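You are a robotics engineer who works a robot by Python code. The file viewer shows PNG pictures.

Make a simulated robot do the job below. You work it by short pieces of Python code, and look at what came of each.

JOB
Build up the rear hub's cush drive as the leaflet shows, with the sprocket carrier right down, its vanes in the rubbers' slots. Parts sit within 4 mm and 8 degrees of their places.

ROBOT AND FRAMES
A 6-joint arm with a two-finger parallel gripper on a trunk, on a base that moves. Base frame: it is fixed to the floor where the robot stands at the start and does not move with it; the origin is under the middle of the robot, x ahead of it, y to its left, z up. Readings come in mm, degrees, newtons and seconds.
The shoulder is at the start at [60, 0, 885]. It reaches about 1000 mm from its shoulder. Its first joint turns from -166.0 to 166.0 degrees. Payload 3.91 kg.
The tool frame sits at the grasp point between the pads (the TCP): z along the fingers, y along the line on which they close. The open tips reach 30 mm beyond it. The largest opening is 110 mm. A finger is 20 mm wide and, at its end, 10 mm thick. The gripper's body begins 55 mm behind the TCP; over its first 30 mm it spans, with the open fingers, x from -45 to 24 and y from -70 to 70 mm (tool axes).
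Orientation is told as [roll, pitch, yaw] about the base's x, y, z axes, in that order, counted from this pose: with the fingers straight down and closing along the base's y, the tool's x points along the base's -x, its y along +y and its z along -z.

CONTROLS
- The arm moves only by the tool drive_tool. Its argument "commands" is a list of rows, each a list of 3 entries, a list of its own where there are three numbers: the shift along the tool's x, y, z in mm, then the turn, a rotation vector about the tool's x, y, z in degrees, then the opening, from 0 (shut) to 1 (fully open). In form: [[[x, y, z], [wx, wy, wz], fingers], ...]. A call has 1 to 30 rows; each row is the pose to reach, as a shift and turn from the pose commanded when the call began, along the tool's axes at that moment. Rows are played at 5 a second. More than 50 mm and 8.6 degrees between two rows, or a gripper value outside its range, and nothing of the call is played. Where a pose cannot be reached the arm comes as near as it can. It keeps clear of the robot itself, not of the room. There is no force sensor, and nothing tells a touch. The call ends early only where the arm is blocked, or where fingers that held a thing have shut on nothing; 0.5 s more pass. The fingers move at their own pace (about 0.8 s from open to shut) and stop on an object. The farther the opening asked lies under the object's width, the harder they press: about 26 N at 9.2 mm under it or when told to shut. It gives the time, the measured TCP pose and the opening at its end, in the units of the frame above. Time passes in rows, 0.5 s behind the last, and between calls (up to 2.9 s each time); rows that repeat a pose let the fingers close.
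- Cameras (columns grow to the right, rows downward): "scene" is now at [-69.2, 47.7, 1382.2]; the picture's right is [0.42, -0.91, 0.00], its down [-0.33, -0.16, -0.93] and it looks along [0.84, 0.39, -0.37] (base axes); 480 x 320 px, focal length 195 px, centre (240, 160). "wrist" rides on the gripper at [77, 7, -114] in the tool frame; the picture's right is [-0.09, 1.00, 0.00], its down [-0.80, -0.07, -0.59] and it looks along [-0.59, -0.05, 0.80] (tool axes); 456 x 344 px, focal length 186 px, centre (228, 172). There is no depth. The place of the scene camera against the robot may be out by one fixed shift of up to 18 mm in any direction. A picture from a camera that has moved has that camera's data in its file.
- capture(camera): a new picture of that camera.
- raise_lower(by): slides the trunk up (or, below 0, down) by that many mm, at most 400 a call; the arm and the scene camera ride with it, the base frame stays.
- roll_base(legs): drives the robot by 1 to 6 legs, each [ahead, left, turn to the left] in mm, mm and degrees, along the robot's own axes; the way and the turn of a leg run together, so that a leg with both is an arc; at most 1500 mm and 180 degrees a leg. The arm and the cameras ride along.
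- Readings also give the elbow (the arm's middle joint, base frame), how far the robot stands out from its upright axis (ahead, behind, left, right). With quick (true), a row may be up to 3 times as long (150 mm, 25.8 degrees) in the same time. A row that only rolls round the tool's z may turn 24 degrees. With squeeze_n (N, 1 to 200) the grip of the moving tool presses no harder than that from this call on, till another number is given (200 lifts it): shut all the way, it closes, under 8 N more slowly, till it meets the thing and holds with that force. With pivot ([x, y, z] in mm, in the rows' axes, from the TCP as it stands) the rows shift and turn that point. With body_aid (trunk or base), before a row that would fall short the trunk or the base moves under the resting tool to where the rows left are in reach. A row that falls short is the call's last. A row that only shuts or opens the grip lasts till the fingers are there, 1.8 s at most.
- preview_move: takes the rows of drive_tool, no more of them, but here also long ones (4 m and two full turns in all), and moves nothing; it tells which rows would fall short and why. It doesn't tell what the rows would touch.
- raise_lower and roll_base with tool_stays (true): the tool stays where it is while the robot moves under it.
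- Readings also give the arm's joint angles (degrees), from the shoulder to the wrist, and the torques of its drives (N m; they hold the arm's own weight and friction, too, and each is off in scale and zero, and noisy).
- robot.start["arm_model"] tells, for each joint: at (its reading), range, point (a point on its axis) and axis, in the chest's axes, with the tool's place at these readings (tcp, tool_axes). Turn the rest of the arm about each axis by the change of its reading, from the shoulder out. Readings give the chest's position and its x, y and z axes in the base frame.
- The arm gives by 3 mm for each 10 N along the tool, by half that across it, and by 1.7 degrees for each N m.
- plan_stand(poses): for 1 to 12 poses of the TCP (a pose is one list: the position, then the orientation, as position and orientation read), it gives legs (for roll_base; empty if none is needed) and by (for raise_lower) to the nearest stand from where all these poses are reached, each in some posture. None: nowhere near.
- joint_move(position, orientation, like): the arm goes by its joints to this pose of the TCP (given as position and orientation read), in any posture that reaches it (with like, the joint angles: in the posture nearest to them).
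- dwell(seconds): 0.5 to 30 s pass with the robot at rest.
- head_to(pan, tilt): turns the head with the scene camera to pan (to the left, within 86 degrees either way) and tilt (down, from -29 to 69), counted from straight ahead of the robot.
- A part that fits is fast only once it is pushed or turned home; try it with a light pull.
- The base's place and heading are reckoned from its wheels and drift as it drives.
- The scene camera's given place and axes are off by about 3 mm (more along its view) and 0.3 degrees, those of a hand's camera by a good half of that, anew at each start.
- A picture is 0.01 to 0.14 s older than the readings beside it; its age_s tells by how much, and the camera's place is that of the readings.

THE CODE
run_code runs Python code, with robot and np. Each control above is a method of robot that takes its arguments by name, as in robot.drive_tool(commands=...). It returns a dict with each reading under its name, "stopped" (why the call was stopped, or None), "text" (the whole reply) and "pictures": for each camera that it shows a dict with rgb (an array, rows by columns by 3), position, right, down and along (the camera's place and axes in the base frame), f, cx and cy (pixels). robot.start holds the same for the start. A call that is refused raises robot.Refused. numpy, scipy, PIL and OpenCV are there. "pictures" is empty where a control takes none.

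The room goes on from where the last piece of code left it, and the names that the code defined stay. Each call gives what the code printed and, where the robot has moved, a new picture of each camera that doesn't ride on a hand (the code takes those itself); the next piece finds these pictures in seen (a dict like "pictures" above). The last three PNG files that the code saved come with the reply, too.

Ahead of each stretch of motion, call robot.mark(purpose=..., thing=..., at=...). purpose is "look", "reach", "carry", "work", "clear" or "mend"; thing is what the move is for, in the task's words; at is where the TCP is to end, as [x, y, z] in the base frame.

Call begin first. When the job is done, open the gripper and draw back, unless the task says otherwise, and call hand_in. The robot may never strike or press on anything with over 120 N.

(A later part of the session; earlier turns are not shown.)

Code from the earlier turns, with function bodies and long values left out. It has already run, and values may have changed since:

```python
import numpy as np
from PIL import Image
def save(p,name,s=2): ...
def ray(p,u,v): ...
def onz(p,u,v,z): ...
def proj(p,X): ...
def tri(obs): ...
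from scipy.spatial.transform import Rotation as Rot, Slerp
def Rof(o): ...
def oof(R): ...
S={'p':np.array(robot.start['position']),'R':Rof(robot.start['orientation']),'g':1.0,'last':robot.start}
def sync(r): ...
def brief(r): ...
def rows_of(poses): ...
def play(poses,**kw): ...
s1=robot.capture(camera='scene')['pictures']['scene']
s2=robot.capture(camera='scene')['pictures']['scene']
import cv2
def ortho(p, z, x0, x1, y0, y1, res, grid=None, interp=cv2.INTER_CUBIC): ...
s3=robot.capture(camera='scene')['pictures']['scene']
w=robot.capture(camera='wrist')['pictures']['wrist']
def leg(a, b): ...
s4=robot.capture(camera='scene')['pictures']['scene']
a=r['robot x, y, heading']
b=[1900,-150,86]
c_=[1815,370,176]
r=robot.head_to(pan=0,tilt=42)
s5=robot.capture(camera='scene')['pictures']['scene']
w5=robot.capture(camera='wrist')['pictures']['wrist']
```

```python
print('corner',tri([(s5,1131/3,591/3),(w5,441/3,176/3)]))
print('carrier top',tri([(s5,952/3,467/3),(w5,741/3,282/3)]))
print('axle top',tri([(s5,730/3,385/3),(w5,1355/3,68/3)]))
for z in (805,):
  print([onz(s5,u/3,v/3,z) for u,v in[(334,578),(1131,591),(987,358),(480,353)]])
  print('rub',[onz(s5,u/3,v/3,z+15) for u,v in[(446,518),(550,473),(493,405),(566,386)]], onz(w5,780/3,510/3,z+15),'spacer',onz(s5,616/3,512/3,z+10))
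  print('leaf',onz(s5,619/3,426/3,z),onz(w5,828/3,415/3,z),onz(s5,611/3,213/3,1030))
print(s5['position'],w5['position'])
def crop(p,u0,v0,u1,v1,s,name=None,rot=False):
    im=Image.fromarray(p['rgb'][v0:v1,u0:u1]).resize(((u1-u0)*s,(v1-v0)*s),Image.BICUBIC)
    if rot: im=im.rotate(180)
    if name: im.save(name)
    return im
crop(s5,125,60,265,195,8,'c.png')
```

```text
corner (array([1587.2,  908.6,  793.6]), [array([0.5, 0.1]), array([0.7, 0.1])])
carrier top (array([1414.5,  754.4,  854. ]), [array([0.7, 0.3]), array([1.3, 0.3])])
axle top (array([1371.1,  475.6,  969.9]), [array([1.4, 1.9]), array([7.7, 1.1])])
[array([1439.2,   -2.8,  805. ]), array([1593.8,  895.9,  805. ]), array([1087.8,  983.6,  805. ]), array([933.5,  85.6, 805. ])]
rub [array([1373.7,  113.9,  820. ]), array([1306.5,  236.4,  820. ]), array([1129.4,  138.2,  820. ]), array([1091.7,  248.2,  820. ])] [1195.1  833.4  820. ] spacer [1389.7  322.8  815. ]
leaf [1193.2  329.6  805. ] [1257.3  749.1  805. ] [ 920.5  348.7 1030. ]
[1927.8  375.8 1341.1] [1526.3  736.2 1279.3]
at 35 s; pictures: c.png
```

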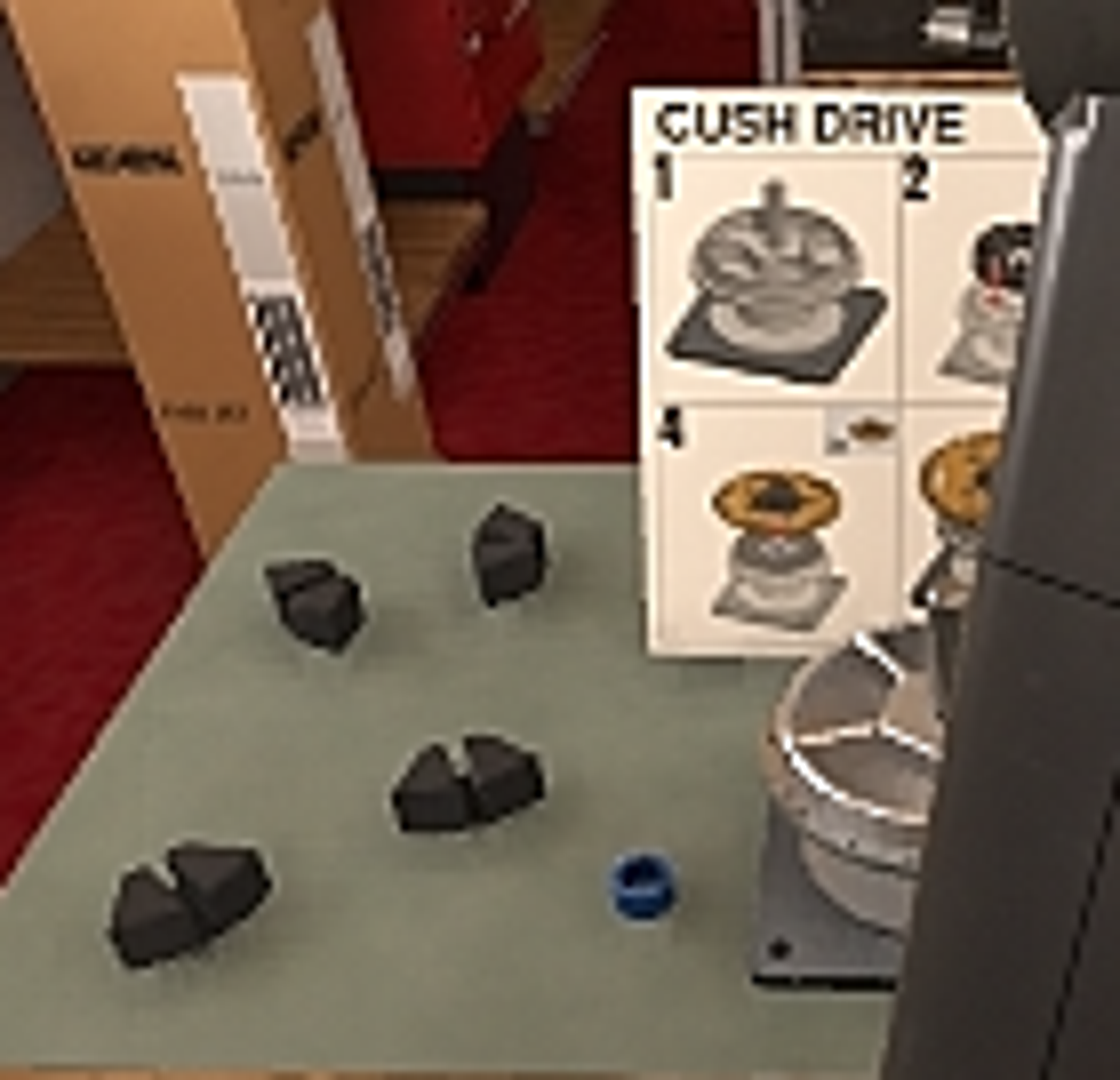

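```python
H=171.1;OW=np.array([1858.2,384.8,0]);RW=Rot.from_euler('z',H,degrees=True).as_matrix()
toB=lambda p:OW+RW@np.asarray(p,float)
toW=lambda p:RW.T@(np.asarray(p,float)-OW)
def picW(p):
    q=dict(p);q['position']=toW(p['position'])
    for k in('right','down','along'):q[k]=RW.T@np.array(p[k])
    return q
PICS={}
def cap(cam,name,s=3):
    q=picW(robot.capture(camera=cam)['pictures'][cam])
    q['tcp']=toW(S['last']['position']);q['R']=RW.T@Rof(S['last']['orientation']);q['width']=S['last']['width']
    PICS[name]=q
    im=Image.fromarray(q['rgb']);im=im.resize((im.width*s,im.height*s),Image.BICUBIC);im.save(name+'.png');return q
PICS['s5']=picW(s5);PICS['w5']=picW(w5)
def curW(): return toW(S['p']),RW.T@S['R'],S['g']
def path(wps,v=40,w=7.5,blend=30,ease=True,vend=None):
    """wps: list of (posW, oriW or R, grip). rounded corners, eased ends"""
    p0,Rr,g0=curW()
    P=[p0]+[np.array(a[0],float) for a in wps]
    Rs=[Rr]+[a[1] if np.ndim(a[1])==2 else Rof(a[1]) for a in wps];G=[g0]+[a[2] for a in wps]
    T=[0]
    for i in range(1,len(P)):
        ang=np.degrees(Rot.from_matrix(Rs[i-1].T@Rs[i]).magnitude())
        vi=wps[i-1][3] if len(wps[i-1])>3 else v
        T.append(T[-1]+max(np.linalg.norm(P[i]-P[i-1])/vi,ang/w,0.3))
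    T=np.array(T);P=np.array(P);sl=Slerp(T,Rot.from_matrix(Rs))
    win=1.6 if ease else 0.0     # moving average over rows: rounds corners, eases the ends
    n=int(np.ceil(T[-1]+win));out=[]
    for k in range(1,n+1):
        t=k*(T[-1]+win)/n
        ts=np.clip(t-np.linspace(0,win,17),0,T[-1])
        p=np.stack([np.interp(ts,T,P[:,j]) for j in range(3)],1).mean(0)
        R=sl(ts).mean().as_matrix()
        seg=min(np.searchsorted(T,ts.mean(),side='left'),len(G)-1)
        out.append((toB(p),RW@R,G[max(seg,1)]))
    return out
def brief(r):
    print('t',r['t'],'W',toW(r['position']),oof(RW.T@Rof(r['orientation'])),'width',r['width'],'q',r['joint angles'],'tq',r['joint torques'],r['stopped'])
def go(wps,purpose=None,thing=None,kw={},**k):
    ps=path(wps,**k)
    if purpose: robot.mark(purpose=purpose,thing=thing,at=np.round(ps[-1][0],1).tolist())
    return play(ps,**kw)
def prev(wps,**k):
    ps=[(toB(a[0]),RW@(a[1] if np.ndim(a[1])==2 else Rof(a[1])),a[2]) for a in wps]
    print(robot.preview_move(commands=rows_of(ps))['text'])
print(curW()[0],oof(curW()[1]))
prev([([480,-90,1110],[0,-22,-5],1),([470,70,1060],[0,0,0],1)])
go([([480,-90,1110],[0,-22,-5],1)],'reach','first rubber, passing over the hub and leaflet')
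cap('wrist','w6');
```

```text
[ 453.2 -327.3 1164.3] [  0.2   0.1 -19. ]
every row is in reach
t 37.4 W [ 479.3  -86.7 1110.8] [ -0.1 -22.1  -5.2] width 110.0 q [2.8, 4.0, 0.0, 80.9, -1.2, 73.1, 2.8] tq [0.71, -9.23, 0.05, -11.3, -0.86, -0.6, -0.17] None
at 37 s; pictures: scene, w6.png
```

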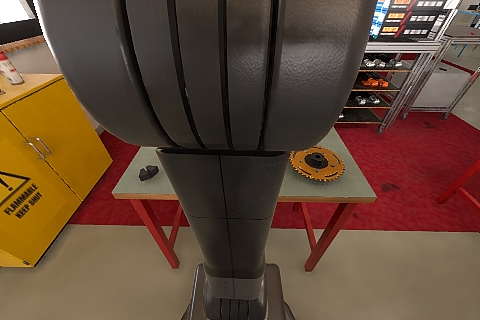

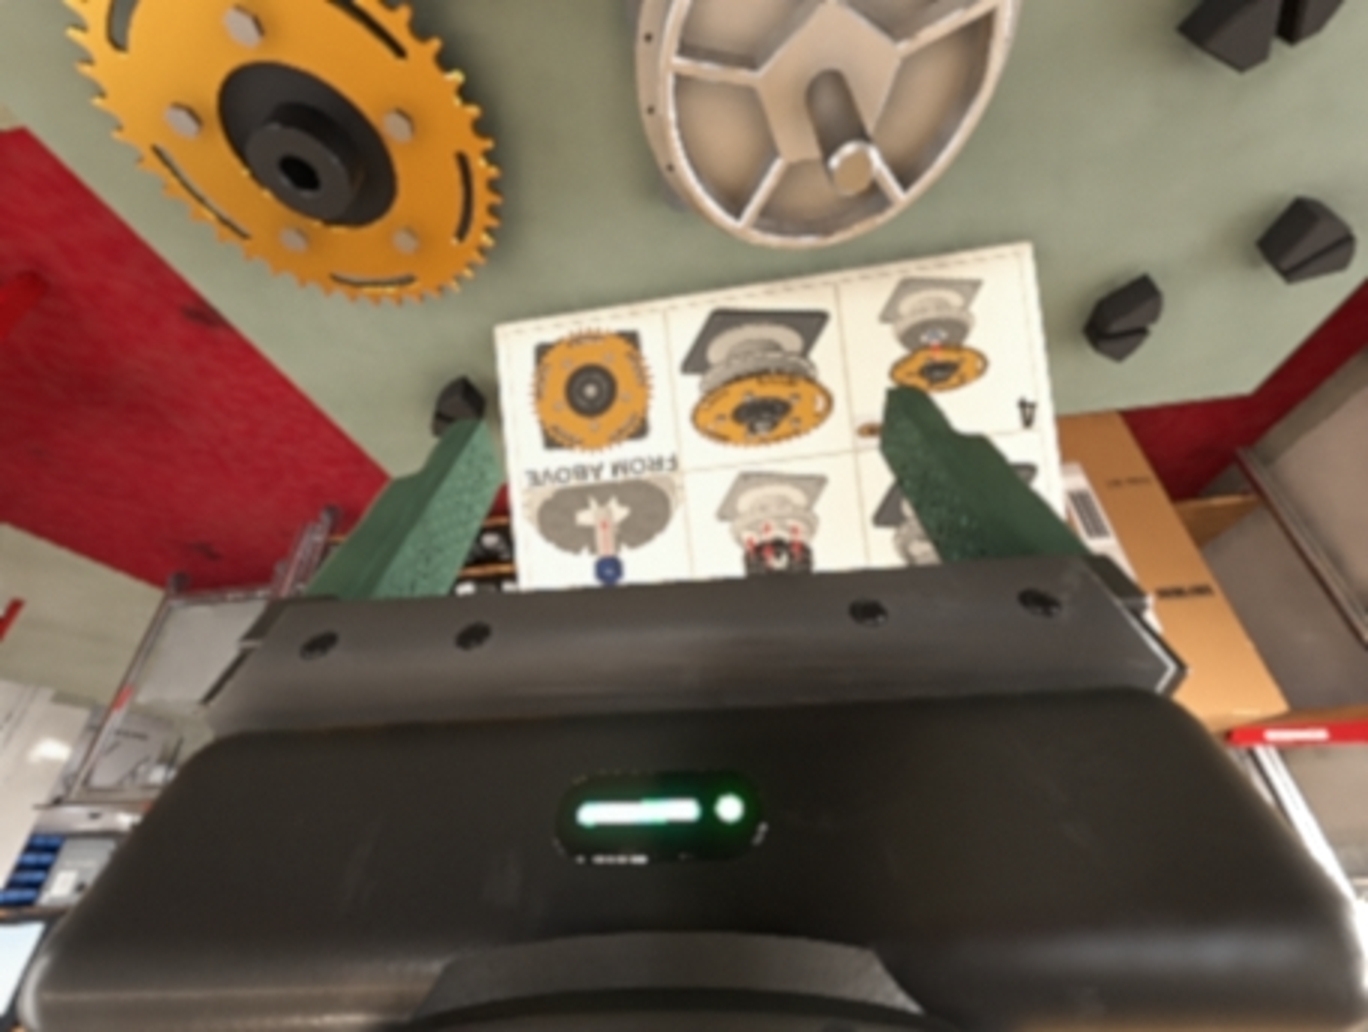

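```python
go([([470,50,1060],[0,0,0],1)],'reach','first rubber, passing over the hub')
cap('wrist','w7');
go([([505,215,950],[0,0,15],1)],'reach','first rubber')
cap('wrist','w8');cap('scene','s8');
```

```text
t 39.1 W [ 469.6   52.1 1059.6] [ 0.1  0.  -0.2] width 110.0 q [-16.2, 12.7, 0.0, 77.4, 0.0, 89.8, 16.7] tq [1.18, -11.84, 0.11, -10.95, -0.76, 0.1, -0.17] None
t 41.5 W [505.7 215.7 949.2] [ 0.  -0.1 14.7] width 110.0 q [-33.2, 27.1, 0.0, 76.9, 0.1, 76.0, 18.8] tq [1.02, -17.46, 0.15, -9.25, -0.76, -0.05, -0.07] None
at 42 s; pictures: scene, w7.png, w8.png, s8.png
```

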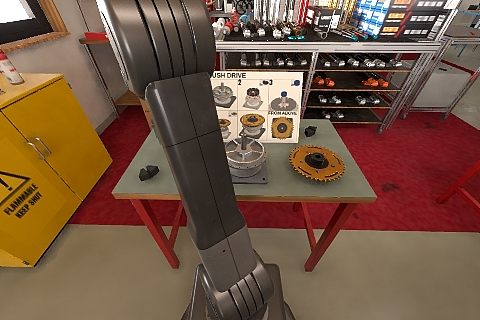

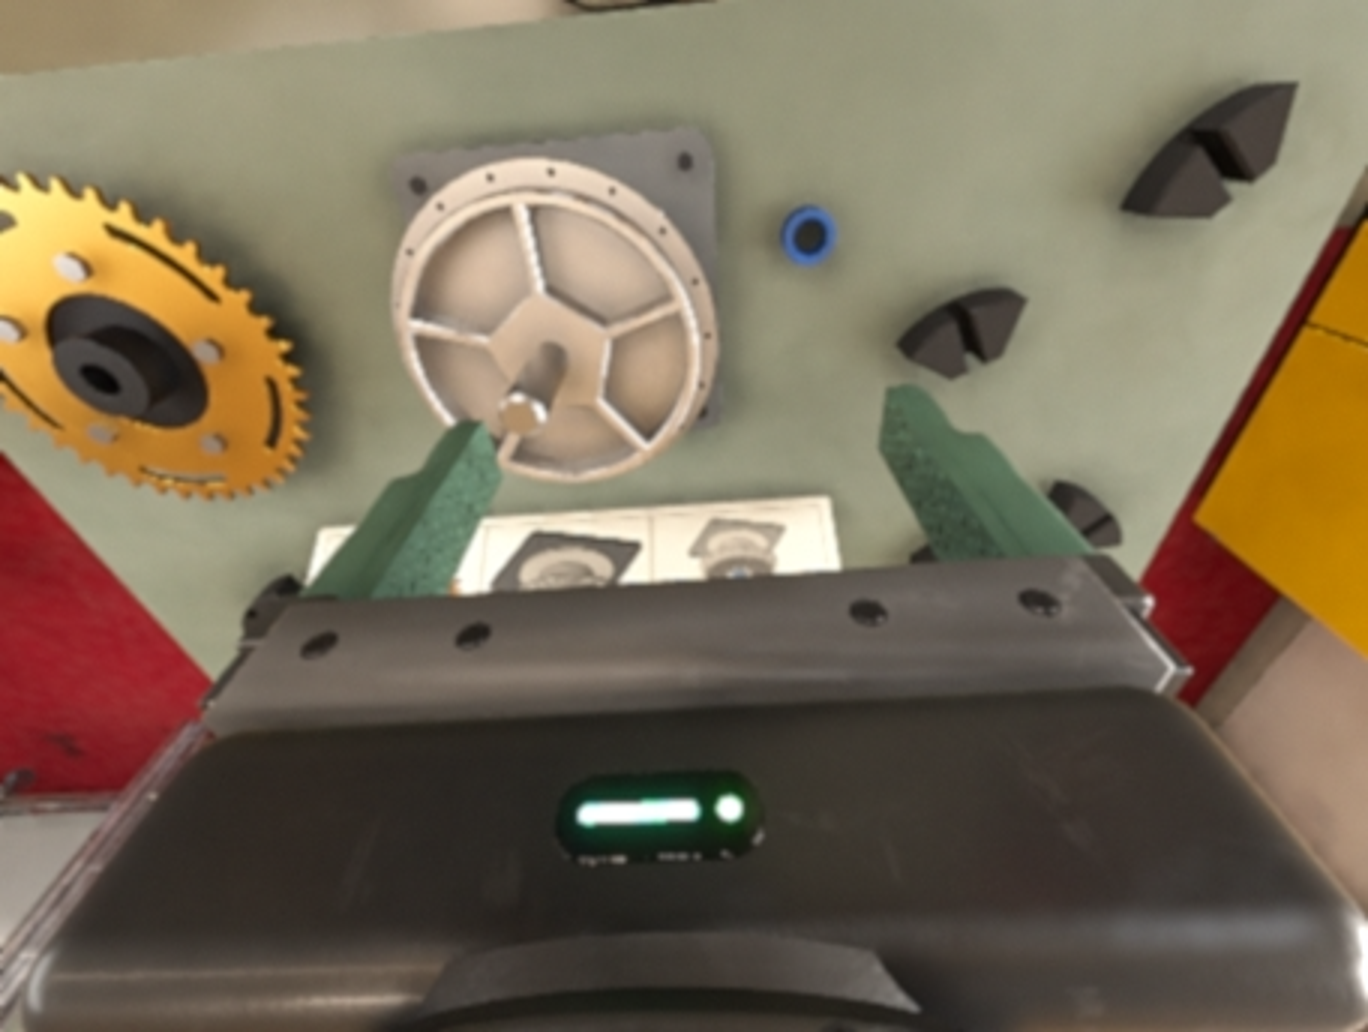

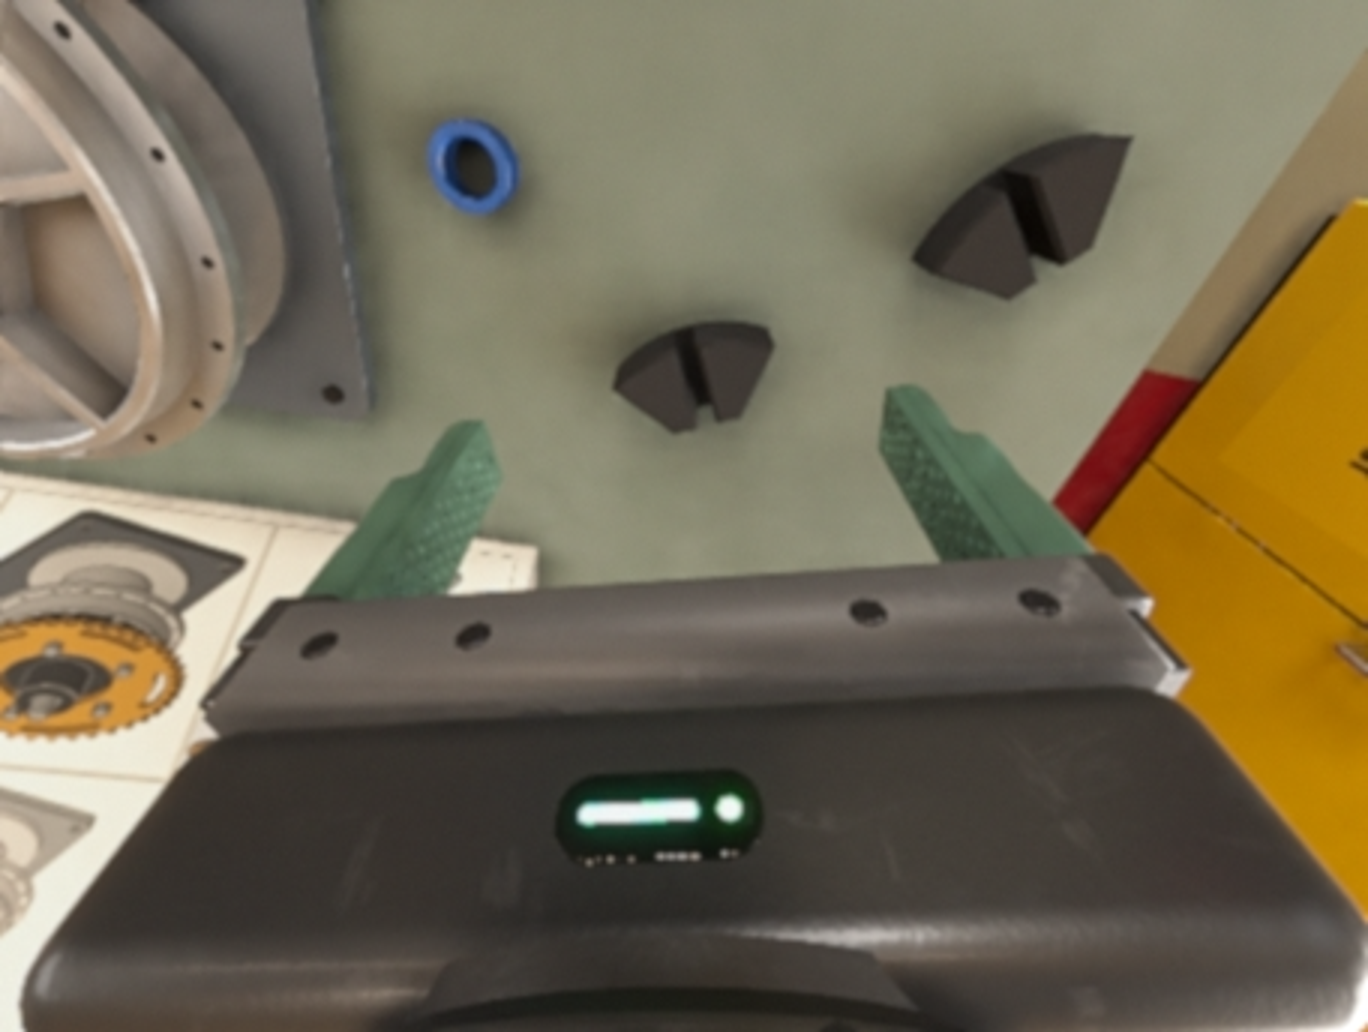

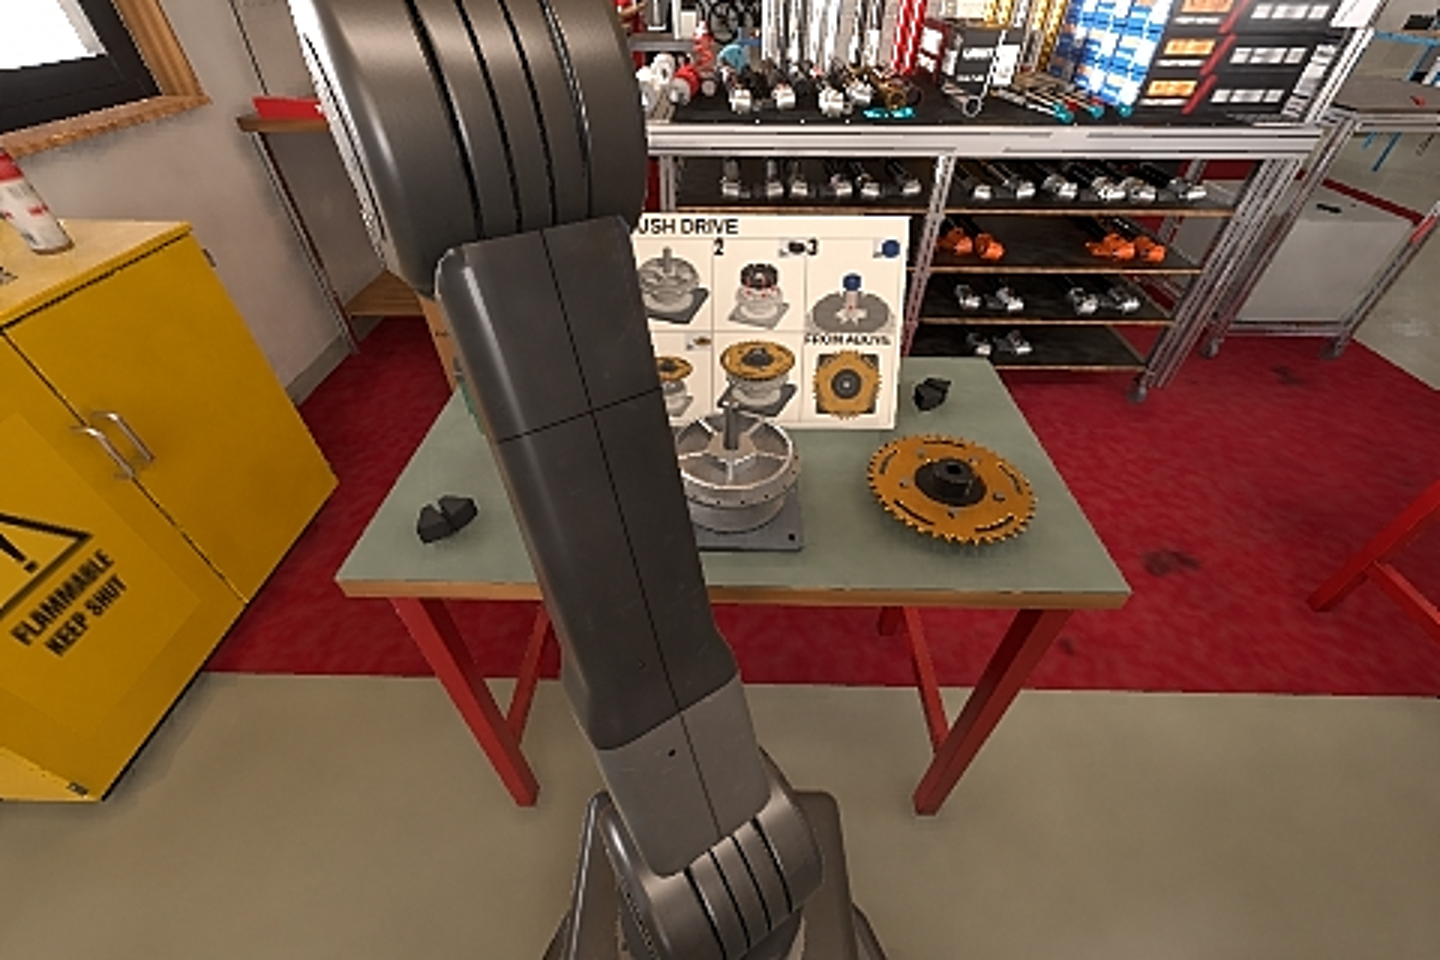

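```python
def zoom(n,u0,v0,u1,v1,s,gam=1.0,pts=None,lines=None,grid=10):
    p=PICS[n] if isinstance(n,str) else n
    a=(255*(p['rgb'][v0:v1,u0:u1]/255.)**gam).astype(np.uint8)
    im=cv2.resize(a,None,fx=s,fy=s,interpolation=cv2.INTER_CUBIC)
    if grid:
        for u in range((u0//grid+1)*grid,u1,grid):
            cv2.line(im,((u-u0)*s,0),((u-u0)*s,8),(255,255,0),1);cv2.putText(im,str(u),((u-u0)*s-10,20),0,0.4,(255,255,0))
        for v in range((v0//grid+1)*grid,v1,grid):
            cv2.line(im,(0,(v-v0)*s),(8,(v-v0)*s),(255,255,0),1);cv2.putText(im,str(v),(10,(v-v0)*s+4),0,0.4,(255,255,0))
    cols=[(255,0,0),(0,255,0),(0,200,255),(255,0,255),(255,255,0)]
    for i,L in enumerate(lines or []):
        c=cols[i%5]
        if isinstance(L,tuple): L,c=L
        uv=((proj(p,L)-[u0,v0])*s*16).astype(np.int32)
        cv2.polylines(im,[uv],False,c,1,cv2.LINE_AA,4)
    return im
def sv(ims,name):
    if isinstance(ims,list):
        h=max(i.shape[0] for i in ims);ims=np.hstack([np.pad(i,((0,h-i.shape[0]),(0,0),(0,0))) for i in ims])
    Image.fromarray(ims).save(name)
sv(zoom('s8',205,65,320,190,9),'a.png')
sv(zoom('w8',195,35,385,155,7,0.55),'b.png')
sv(zoom('w7',125,35,250,170,8,1.5),'c.png')
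```

```text
at 42 s; pictures: a.png, b.png, c.png
```

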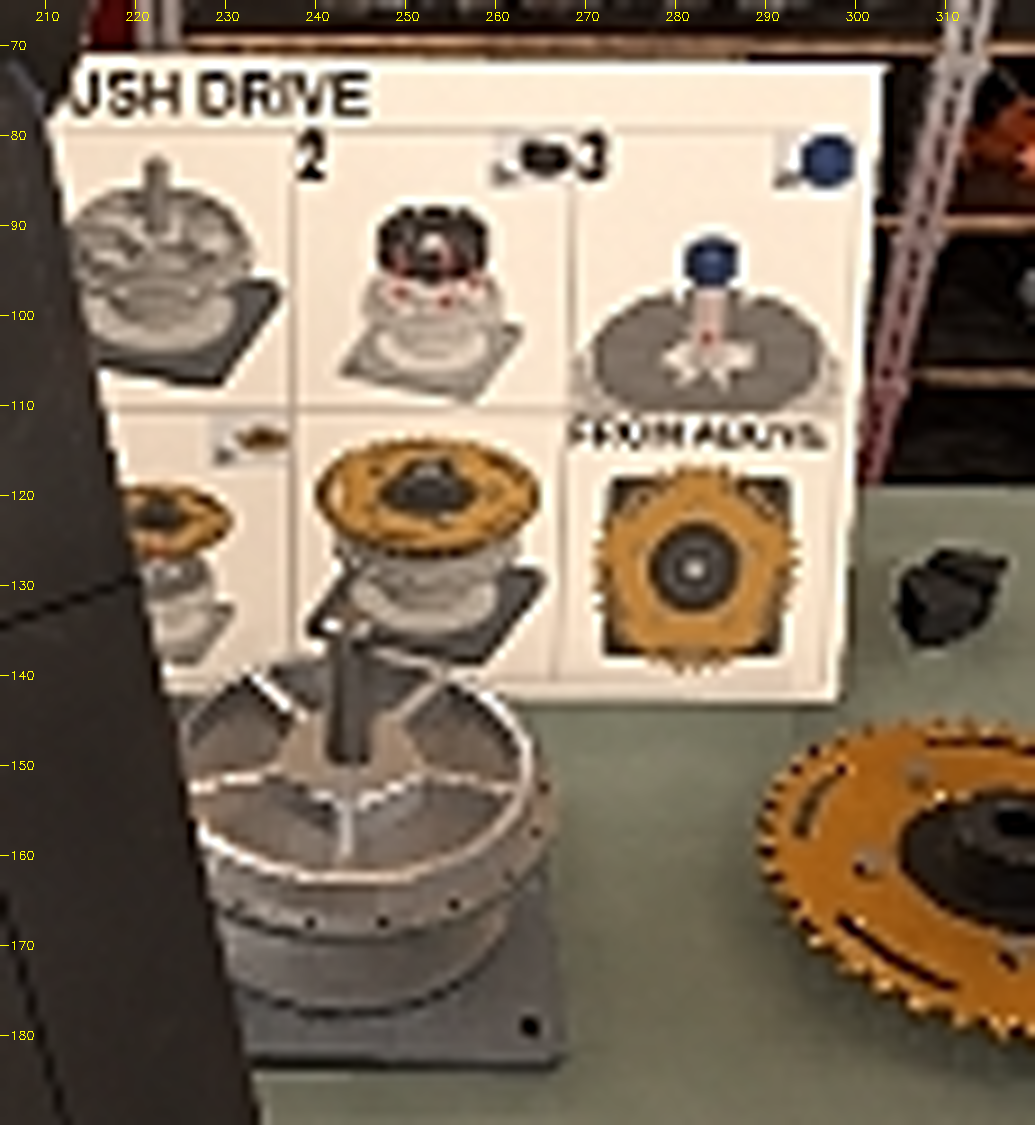

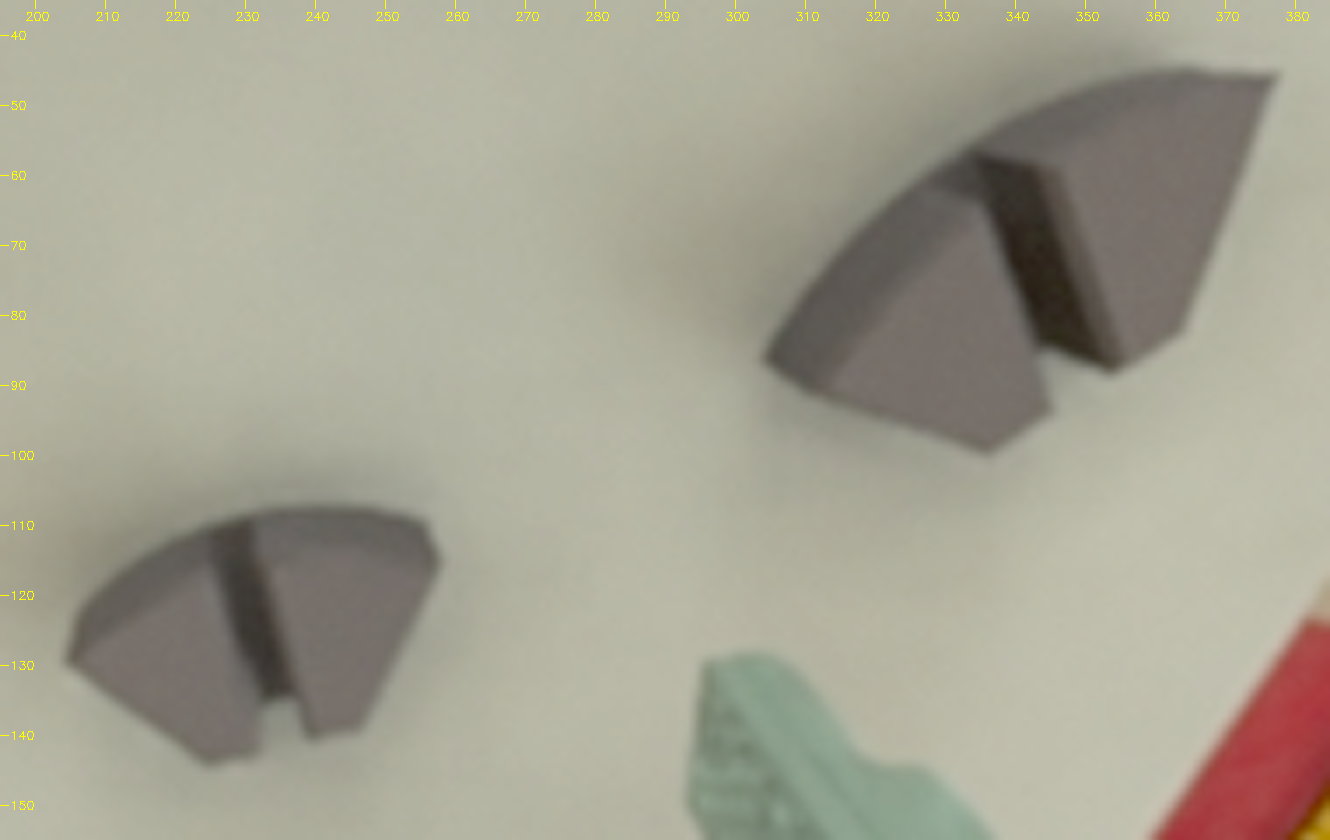

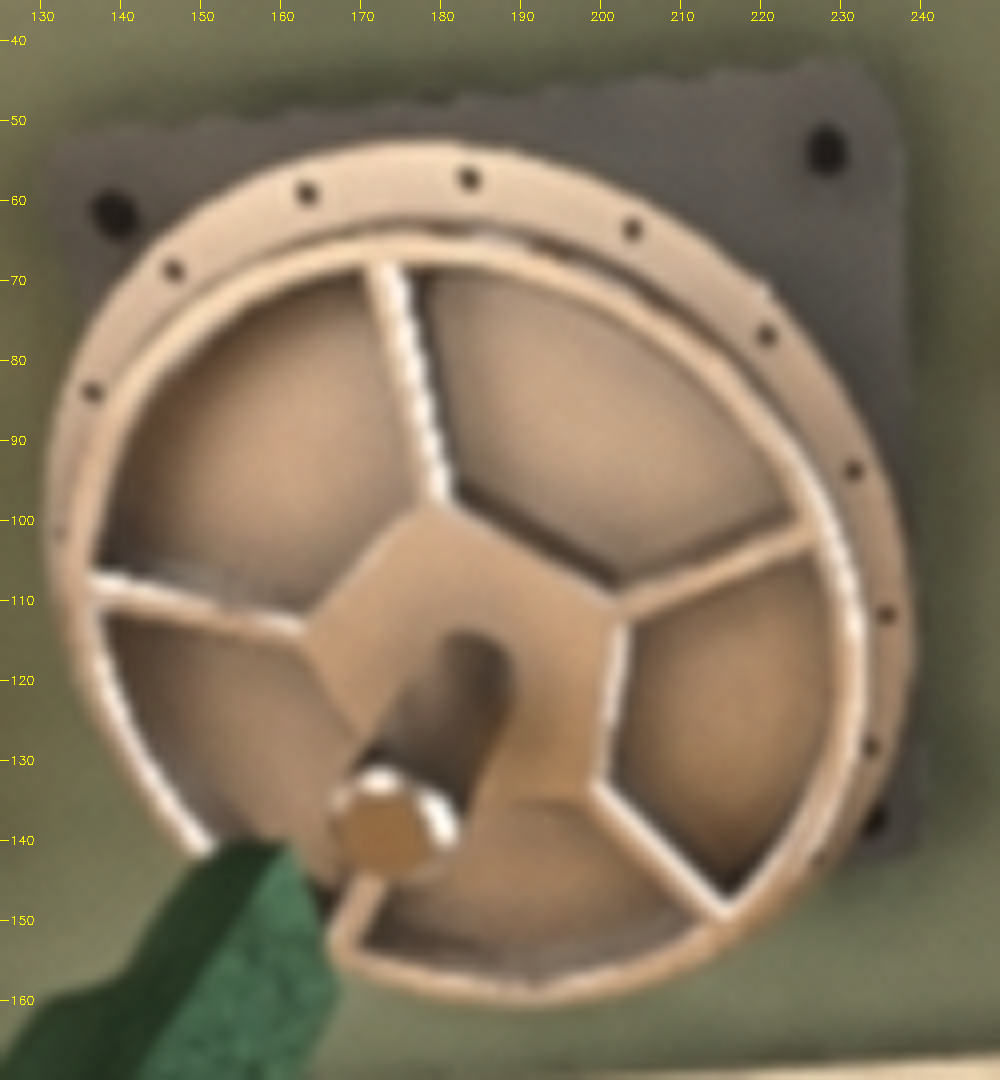

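```python
sv(zoom('w6',205,0,345,95,8,1.5),'a.png')
sv(zoom('w7',250,20,440,135,7,0.55),'b.png')
sv(zoom('w8',0,0,180,160,7,1.0),'c.png')
```

```text
at 42 s; pictures: a.png, b.png, c.png
```

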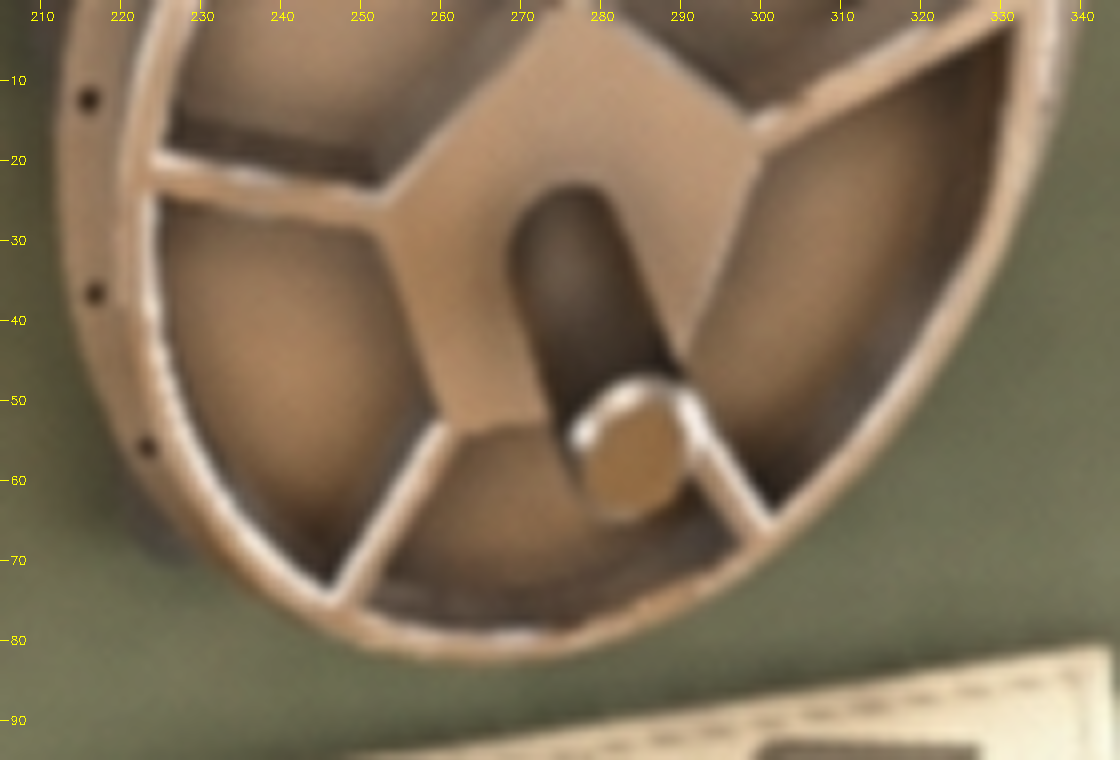

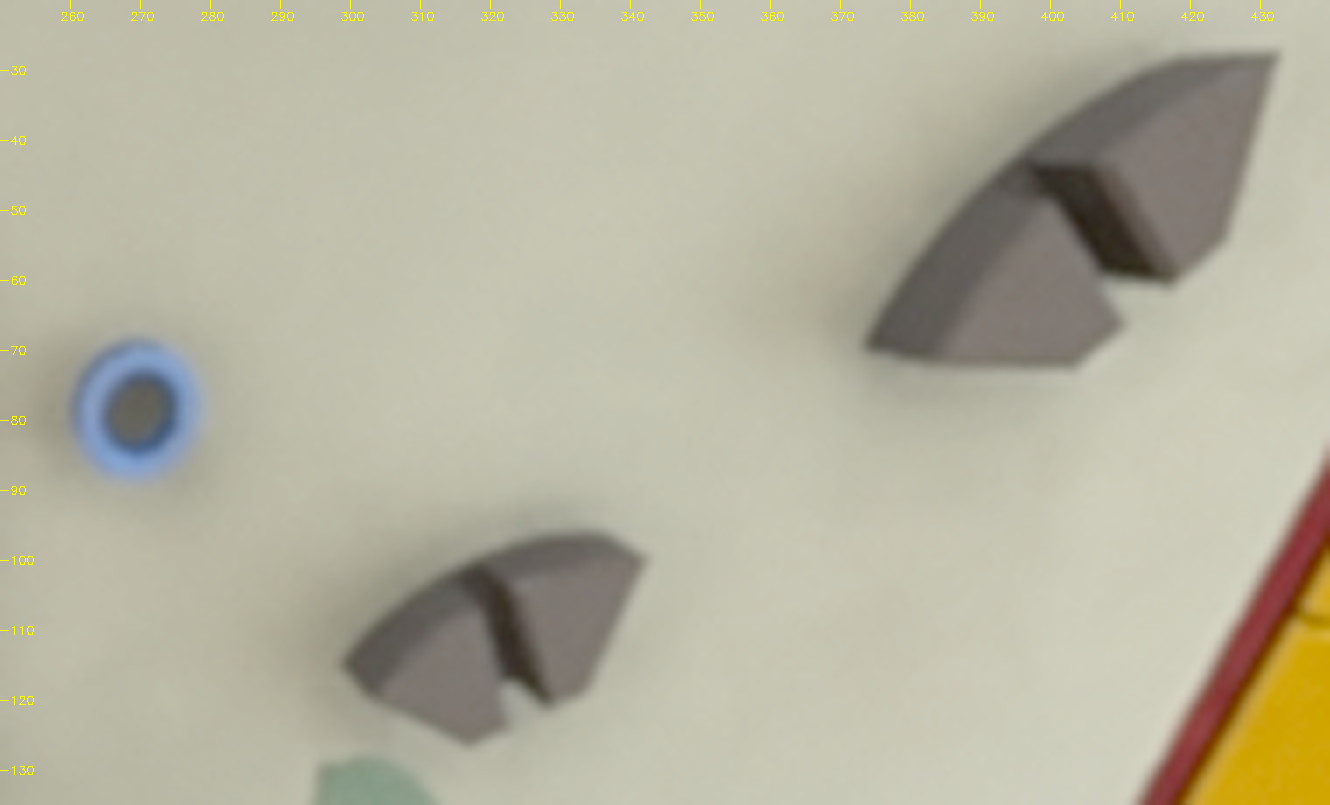

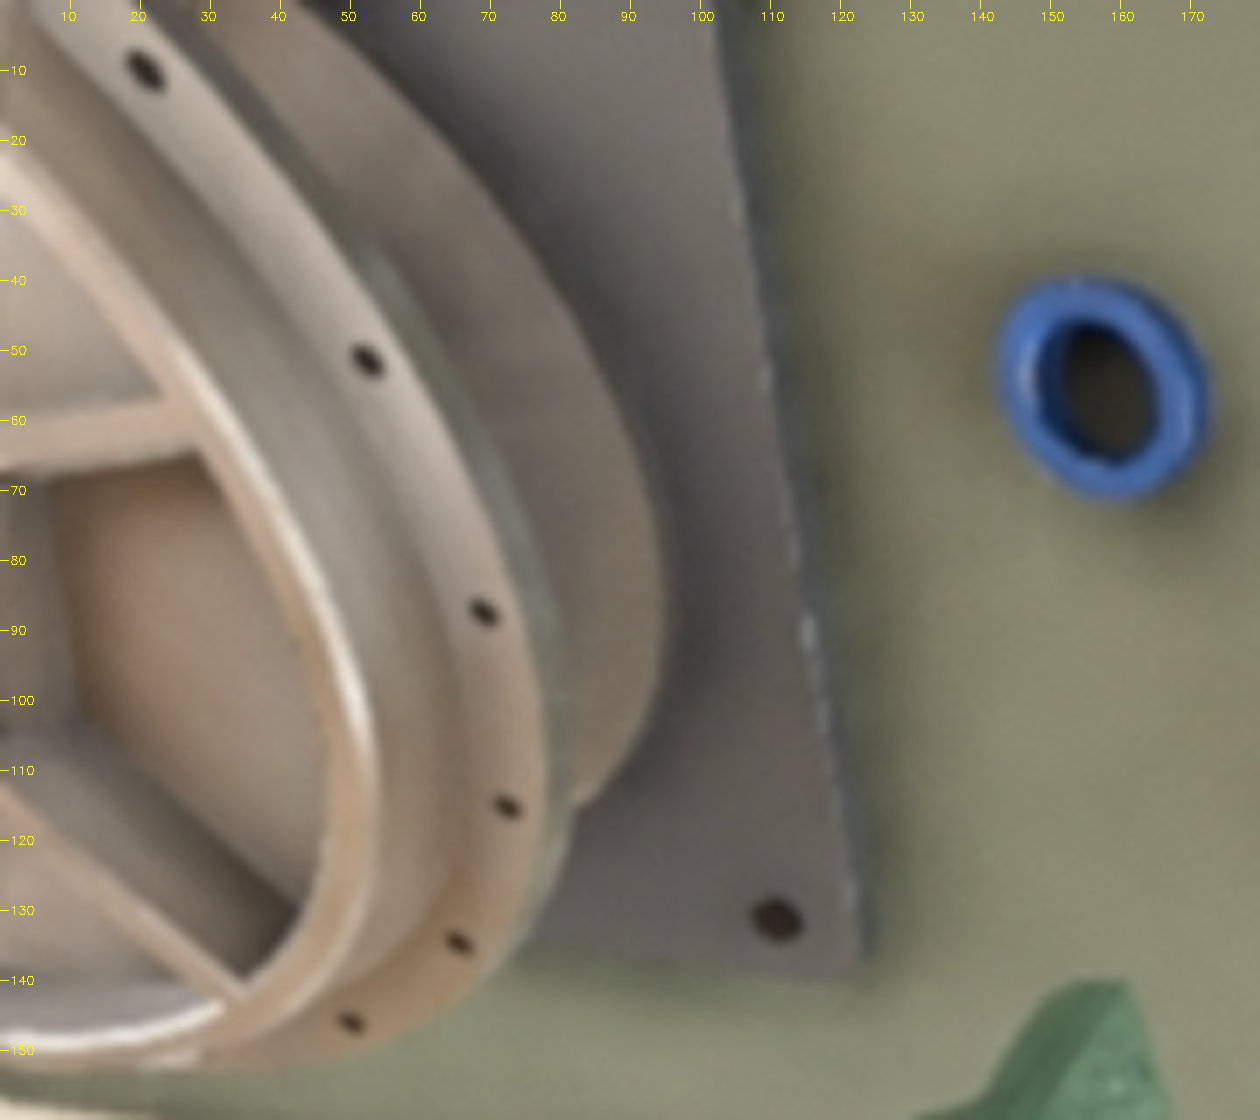

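```python
Z=lambda u0,v0,s:(lambda x,y:(u0+x/s,v0+y/s))
h7=Z(125,35,8);h6=Z(205,0,8);r7=Z(250,20,7);r8=Z(195,35,7);h8=Z(0,0,7);t3=Z(0,0,3);hs8=Z(205,65,9)
def T(name,**o):
    X,e=tri([(PICS[k],*v) for k,v in o.items()]);print(name,X,[list(map(float,x)) for x in e]);return X
T('axle',w7=h7(384,838),w6=h6(633,462))
T('pent R',w7=h7(305,630),w6=h6(383,215));T('pent L',w7=h7(620,608),w6=h6(757,138))
T('rim R',w7=h7(97,588),w6=h6(160,175));T('rim L',w7=h7(808,534),w8=h8(180,430),w6=h6(1012,12))
T('rim FL',w7=h7(722,912),w8=h8(237,995),w6=h6(762,527))
T('plate C',w7=h7(872,820),w8=h8(777,920))
T('hole',w7=h7(853,470),w8=h8(367,360));T('hole',w7=h7(887,614),w8=h8(484,612));T('hole',w7=h7(871,747),w8=h8(507,807));T('hole',w7=h7(767,336),w8=h8(146,70))
T('spacer',w7=r7(141,413),w8=h8(1098,393))
T('r1 oL',w7=r7(648,560),w8=r8(443,565));T('r1 oR',w7=r7(378,698),w8=r8(65,662));T('r1 iL',w7=r7(585,692),w8=r8(361,731));T('r1 iR',w7=r7(469,746),w8=r8(208,767))
T('r1 sL',w7=r7(552,707),w8=r8(308,741));T('r1 sR',w7=r7(509,727),w8=r8(260,755))
T('r1 bR',w7=r7(340,664),w8=r8(80,608));T('r1 bL',w7=r7(606,534),w8=r8(426,521))
T('r2 oL',w7=r7(1280,50),w8=r8(1281,72));T('r2 oR',w7=r7(940,361),w8=r8(825,399));T('r2 iL',w7=r7(1226,242),w8=r8(1185,332));T('r2 iR',w7=r7(1077,368),w8=r8(989,456))
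T('r2 sL',w7=r7(1176,286),w8=r8(1120,372));T('r2 sR',w7=r7(1126,325),w8=r8(1055,412));T('r2 bR',w7=r7(863,347),w8=r8(760,358))
T('leaf BL',w7=t3(829,496),w8=t3(538,548),w6=t3(1031,242))
T('plate A',w7=h7(115,214),s8=hs8(530,1026),w5=t3(1007,2))
T('carrier',w5=t3(741,282),w6=t3(299,174),w7=t3(99,378));
```

```text
axle [491.2 -18.7 962.8] [[-0.0, -0.7], [-0.1, 0.9]]
pent R [480.2 -47.6 894.2] [[-0.0, -0.1], [-0.0, 0.2]]
pent L [481.2  12.7 894.5] [[0.0, -0.4], [-0.1, 0.6]]
rim R [468.2 -83.2 895.1] [[-0.0, -0.5], [0.0, 0.6]]
rim L [472.5  49.3 893.4] [[0.3, 0.4], [-0.5, -1.9], [-0.4, 0.8]]
rim FL [548.9  23.6 892.7] [[0.5, -0.1], [-0.5, -1.3], [-0.4, 1.1]]
plate C [569.9  55.6 811.8] [[-0.0, -0.0], [0.0, 0.0]]
hole [466.5  58.  874.6] [[0.0, 0.2], [-0.0, -0.4]]
hole [494.6  62.6 874.6] [[0.0, 0.2], [-0.0, -0.4]]
hole [522.5  57.3 874.9] [[0.0, 0.2], [-0.0, -0.3]]
hole [441.9  44.3 874.6] [[-0.0, 0.1], [0.0, -0.2]]
spacer [463.1 127.  814.2] [[-0.0, 0.2], [0.1, -0.3]]
r1 oL [507.2 256.5 826.1] [[0.0, -0.1], [-0.0, 0.1]]
r1 oR [534.9 189.7 833.2] [[-0.0, -0.2], [-0.0, 0.2]]
r1 iL [542.3 249.1 825.7] [[0.0, 0.2], [0.0, -0.3]]
r1 iR [555.  220.1 826.5] [[0.0, 0.2], [0.0, -0.3]]
r1 sL [543.5 238.3 831.1] [[0.0, 0.2], [0.0, -0.3]]
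r1 sR [550.3 230.  826.8] [[0.0, 0.3], [0.0, -0.4]]
r1 bR [537.1 189.7 800.8] [[-0.0, -0.1], [-0.0, 0.2]]
r1 bL [506.2 255.6 804.3] [[0.0, -0.1], [-0.0, 0.1]]
r2 oL [412.7 361.1 825.9] [[0.0, -0.0], [-0.0, -0.0]]
r2 oR [467.7 314.6 824. ] [[-0.2, 0.3], [0.3, -0.5]]
r2 iL [448.  369.  824.9] [[0.0, -0.0], [-0.0, -0.0]]
r2 iR [471.7 346.2 826. ] [[-0.1, 0.2], [0.2, -0.3]]
r2 sL [455.5 360.3 827. ] [[0.1, -0.1], [-0.1, 0.1]]
r2 sR [463.3 354.3 825. ] [[-0.0, 0.0], [0.1, -0.1]]
r2 bR [466.6 309.  803.5] [[-0.0, 0.1], [0.1, -0.1]]
leaf BL [655.3 152.7 805.4] [[0.6, -0.1], [-0.3, -0.4], [-0.4, 0.4]]
plate A [416.8 -89.1 810.8] [[2.3, 0.1], [1.1, -0.3], [0.5, -0.9]]
carrier [ 492.  -299.   857.7] [[-0.2, -0.3], [0.2, 0.4], [0.1, 0.1]]
at 42 s; pictures: none, as the robot has not moved
```

```python
p=PICS['w8']
def picT(p):
    q=dict(p);q['position']=p['R'].T@(p['position']-p['tcp'])
    for k in('right','down','along'):q[k]=p['R'].T@p[k]
    return q
np.set_printoptions(precision=4)
for n in('w6','w7','w8'):
    q=picT(PICS[n]);print(q['position'],q['right'],q['along'])
np.set_printoptions(precision=1)
def planeview(p,o,eu,ev,nu,nv,res,gam=0.8):
    U,V=np.meshgrid((np.arange(nu)+.5)*res,(np.arange(nv)+.5)*res)
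    P=np.array(o)+U[...,None]*np.array(eu)+V[...,None]*np.array(ev)
    uv=(proj(p,P)-0.5).astype(np.float32)
    return (255*(cv2.remap(p['rgb'],uv[...,0],uv[...,1],cv2.INTER_CUBIC)/255.)**gam).astype(np.uint8)
im=planeview(q,[10,-100,-70],[0,1,0],[0,0,1],1200,660,1/6)
for y in range(-100,100,10):cv2.line(im,((y+100)*6,0),((y+100)*6,660),(0,255,255),1);cv2.putText(im,str(y),((y+100)*6,12),0,.4,(255,255,0))
for z in range(-70,40,10):cv2.line(im,(0,(z+70)*6),(1200,(z+70)*6),(0,255,255),1);cv2.putText(im,str(z),(600,(z+70)*6),0,.4,(255,255,0))
sv(im,'a.png')
sv([zoom('w8',80,125,185,215,7,0.7),zoom('w8',280,115,385,205,7,0.7)],'b.png')
```

```text
[  78.8404    5.5145 -115.2374] [-0.0879  0.9961 -0.0003] [-0.5919 -0.052   0.8044]
[  76.4211    6.8968 -114.0881] [-0.0893  0.9961  0.001 ] [-0.5921 -0.0539  0.8041]
[  75.8297    7.5217 -114.3325] [-0.0878  0.9961  0.0007] [-0.59   -0.0525  0.8057]
at 42 s; pictures: a.png, b.png
```

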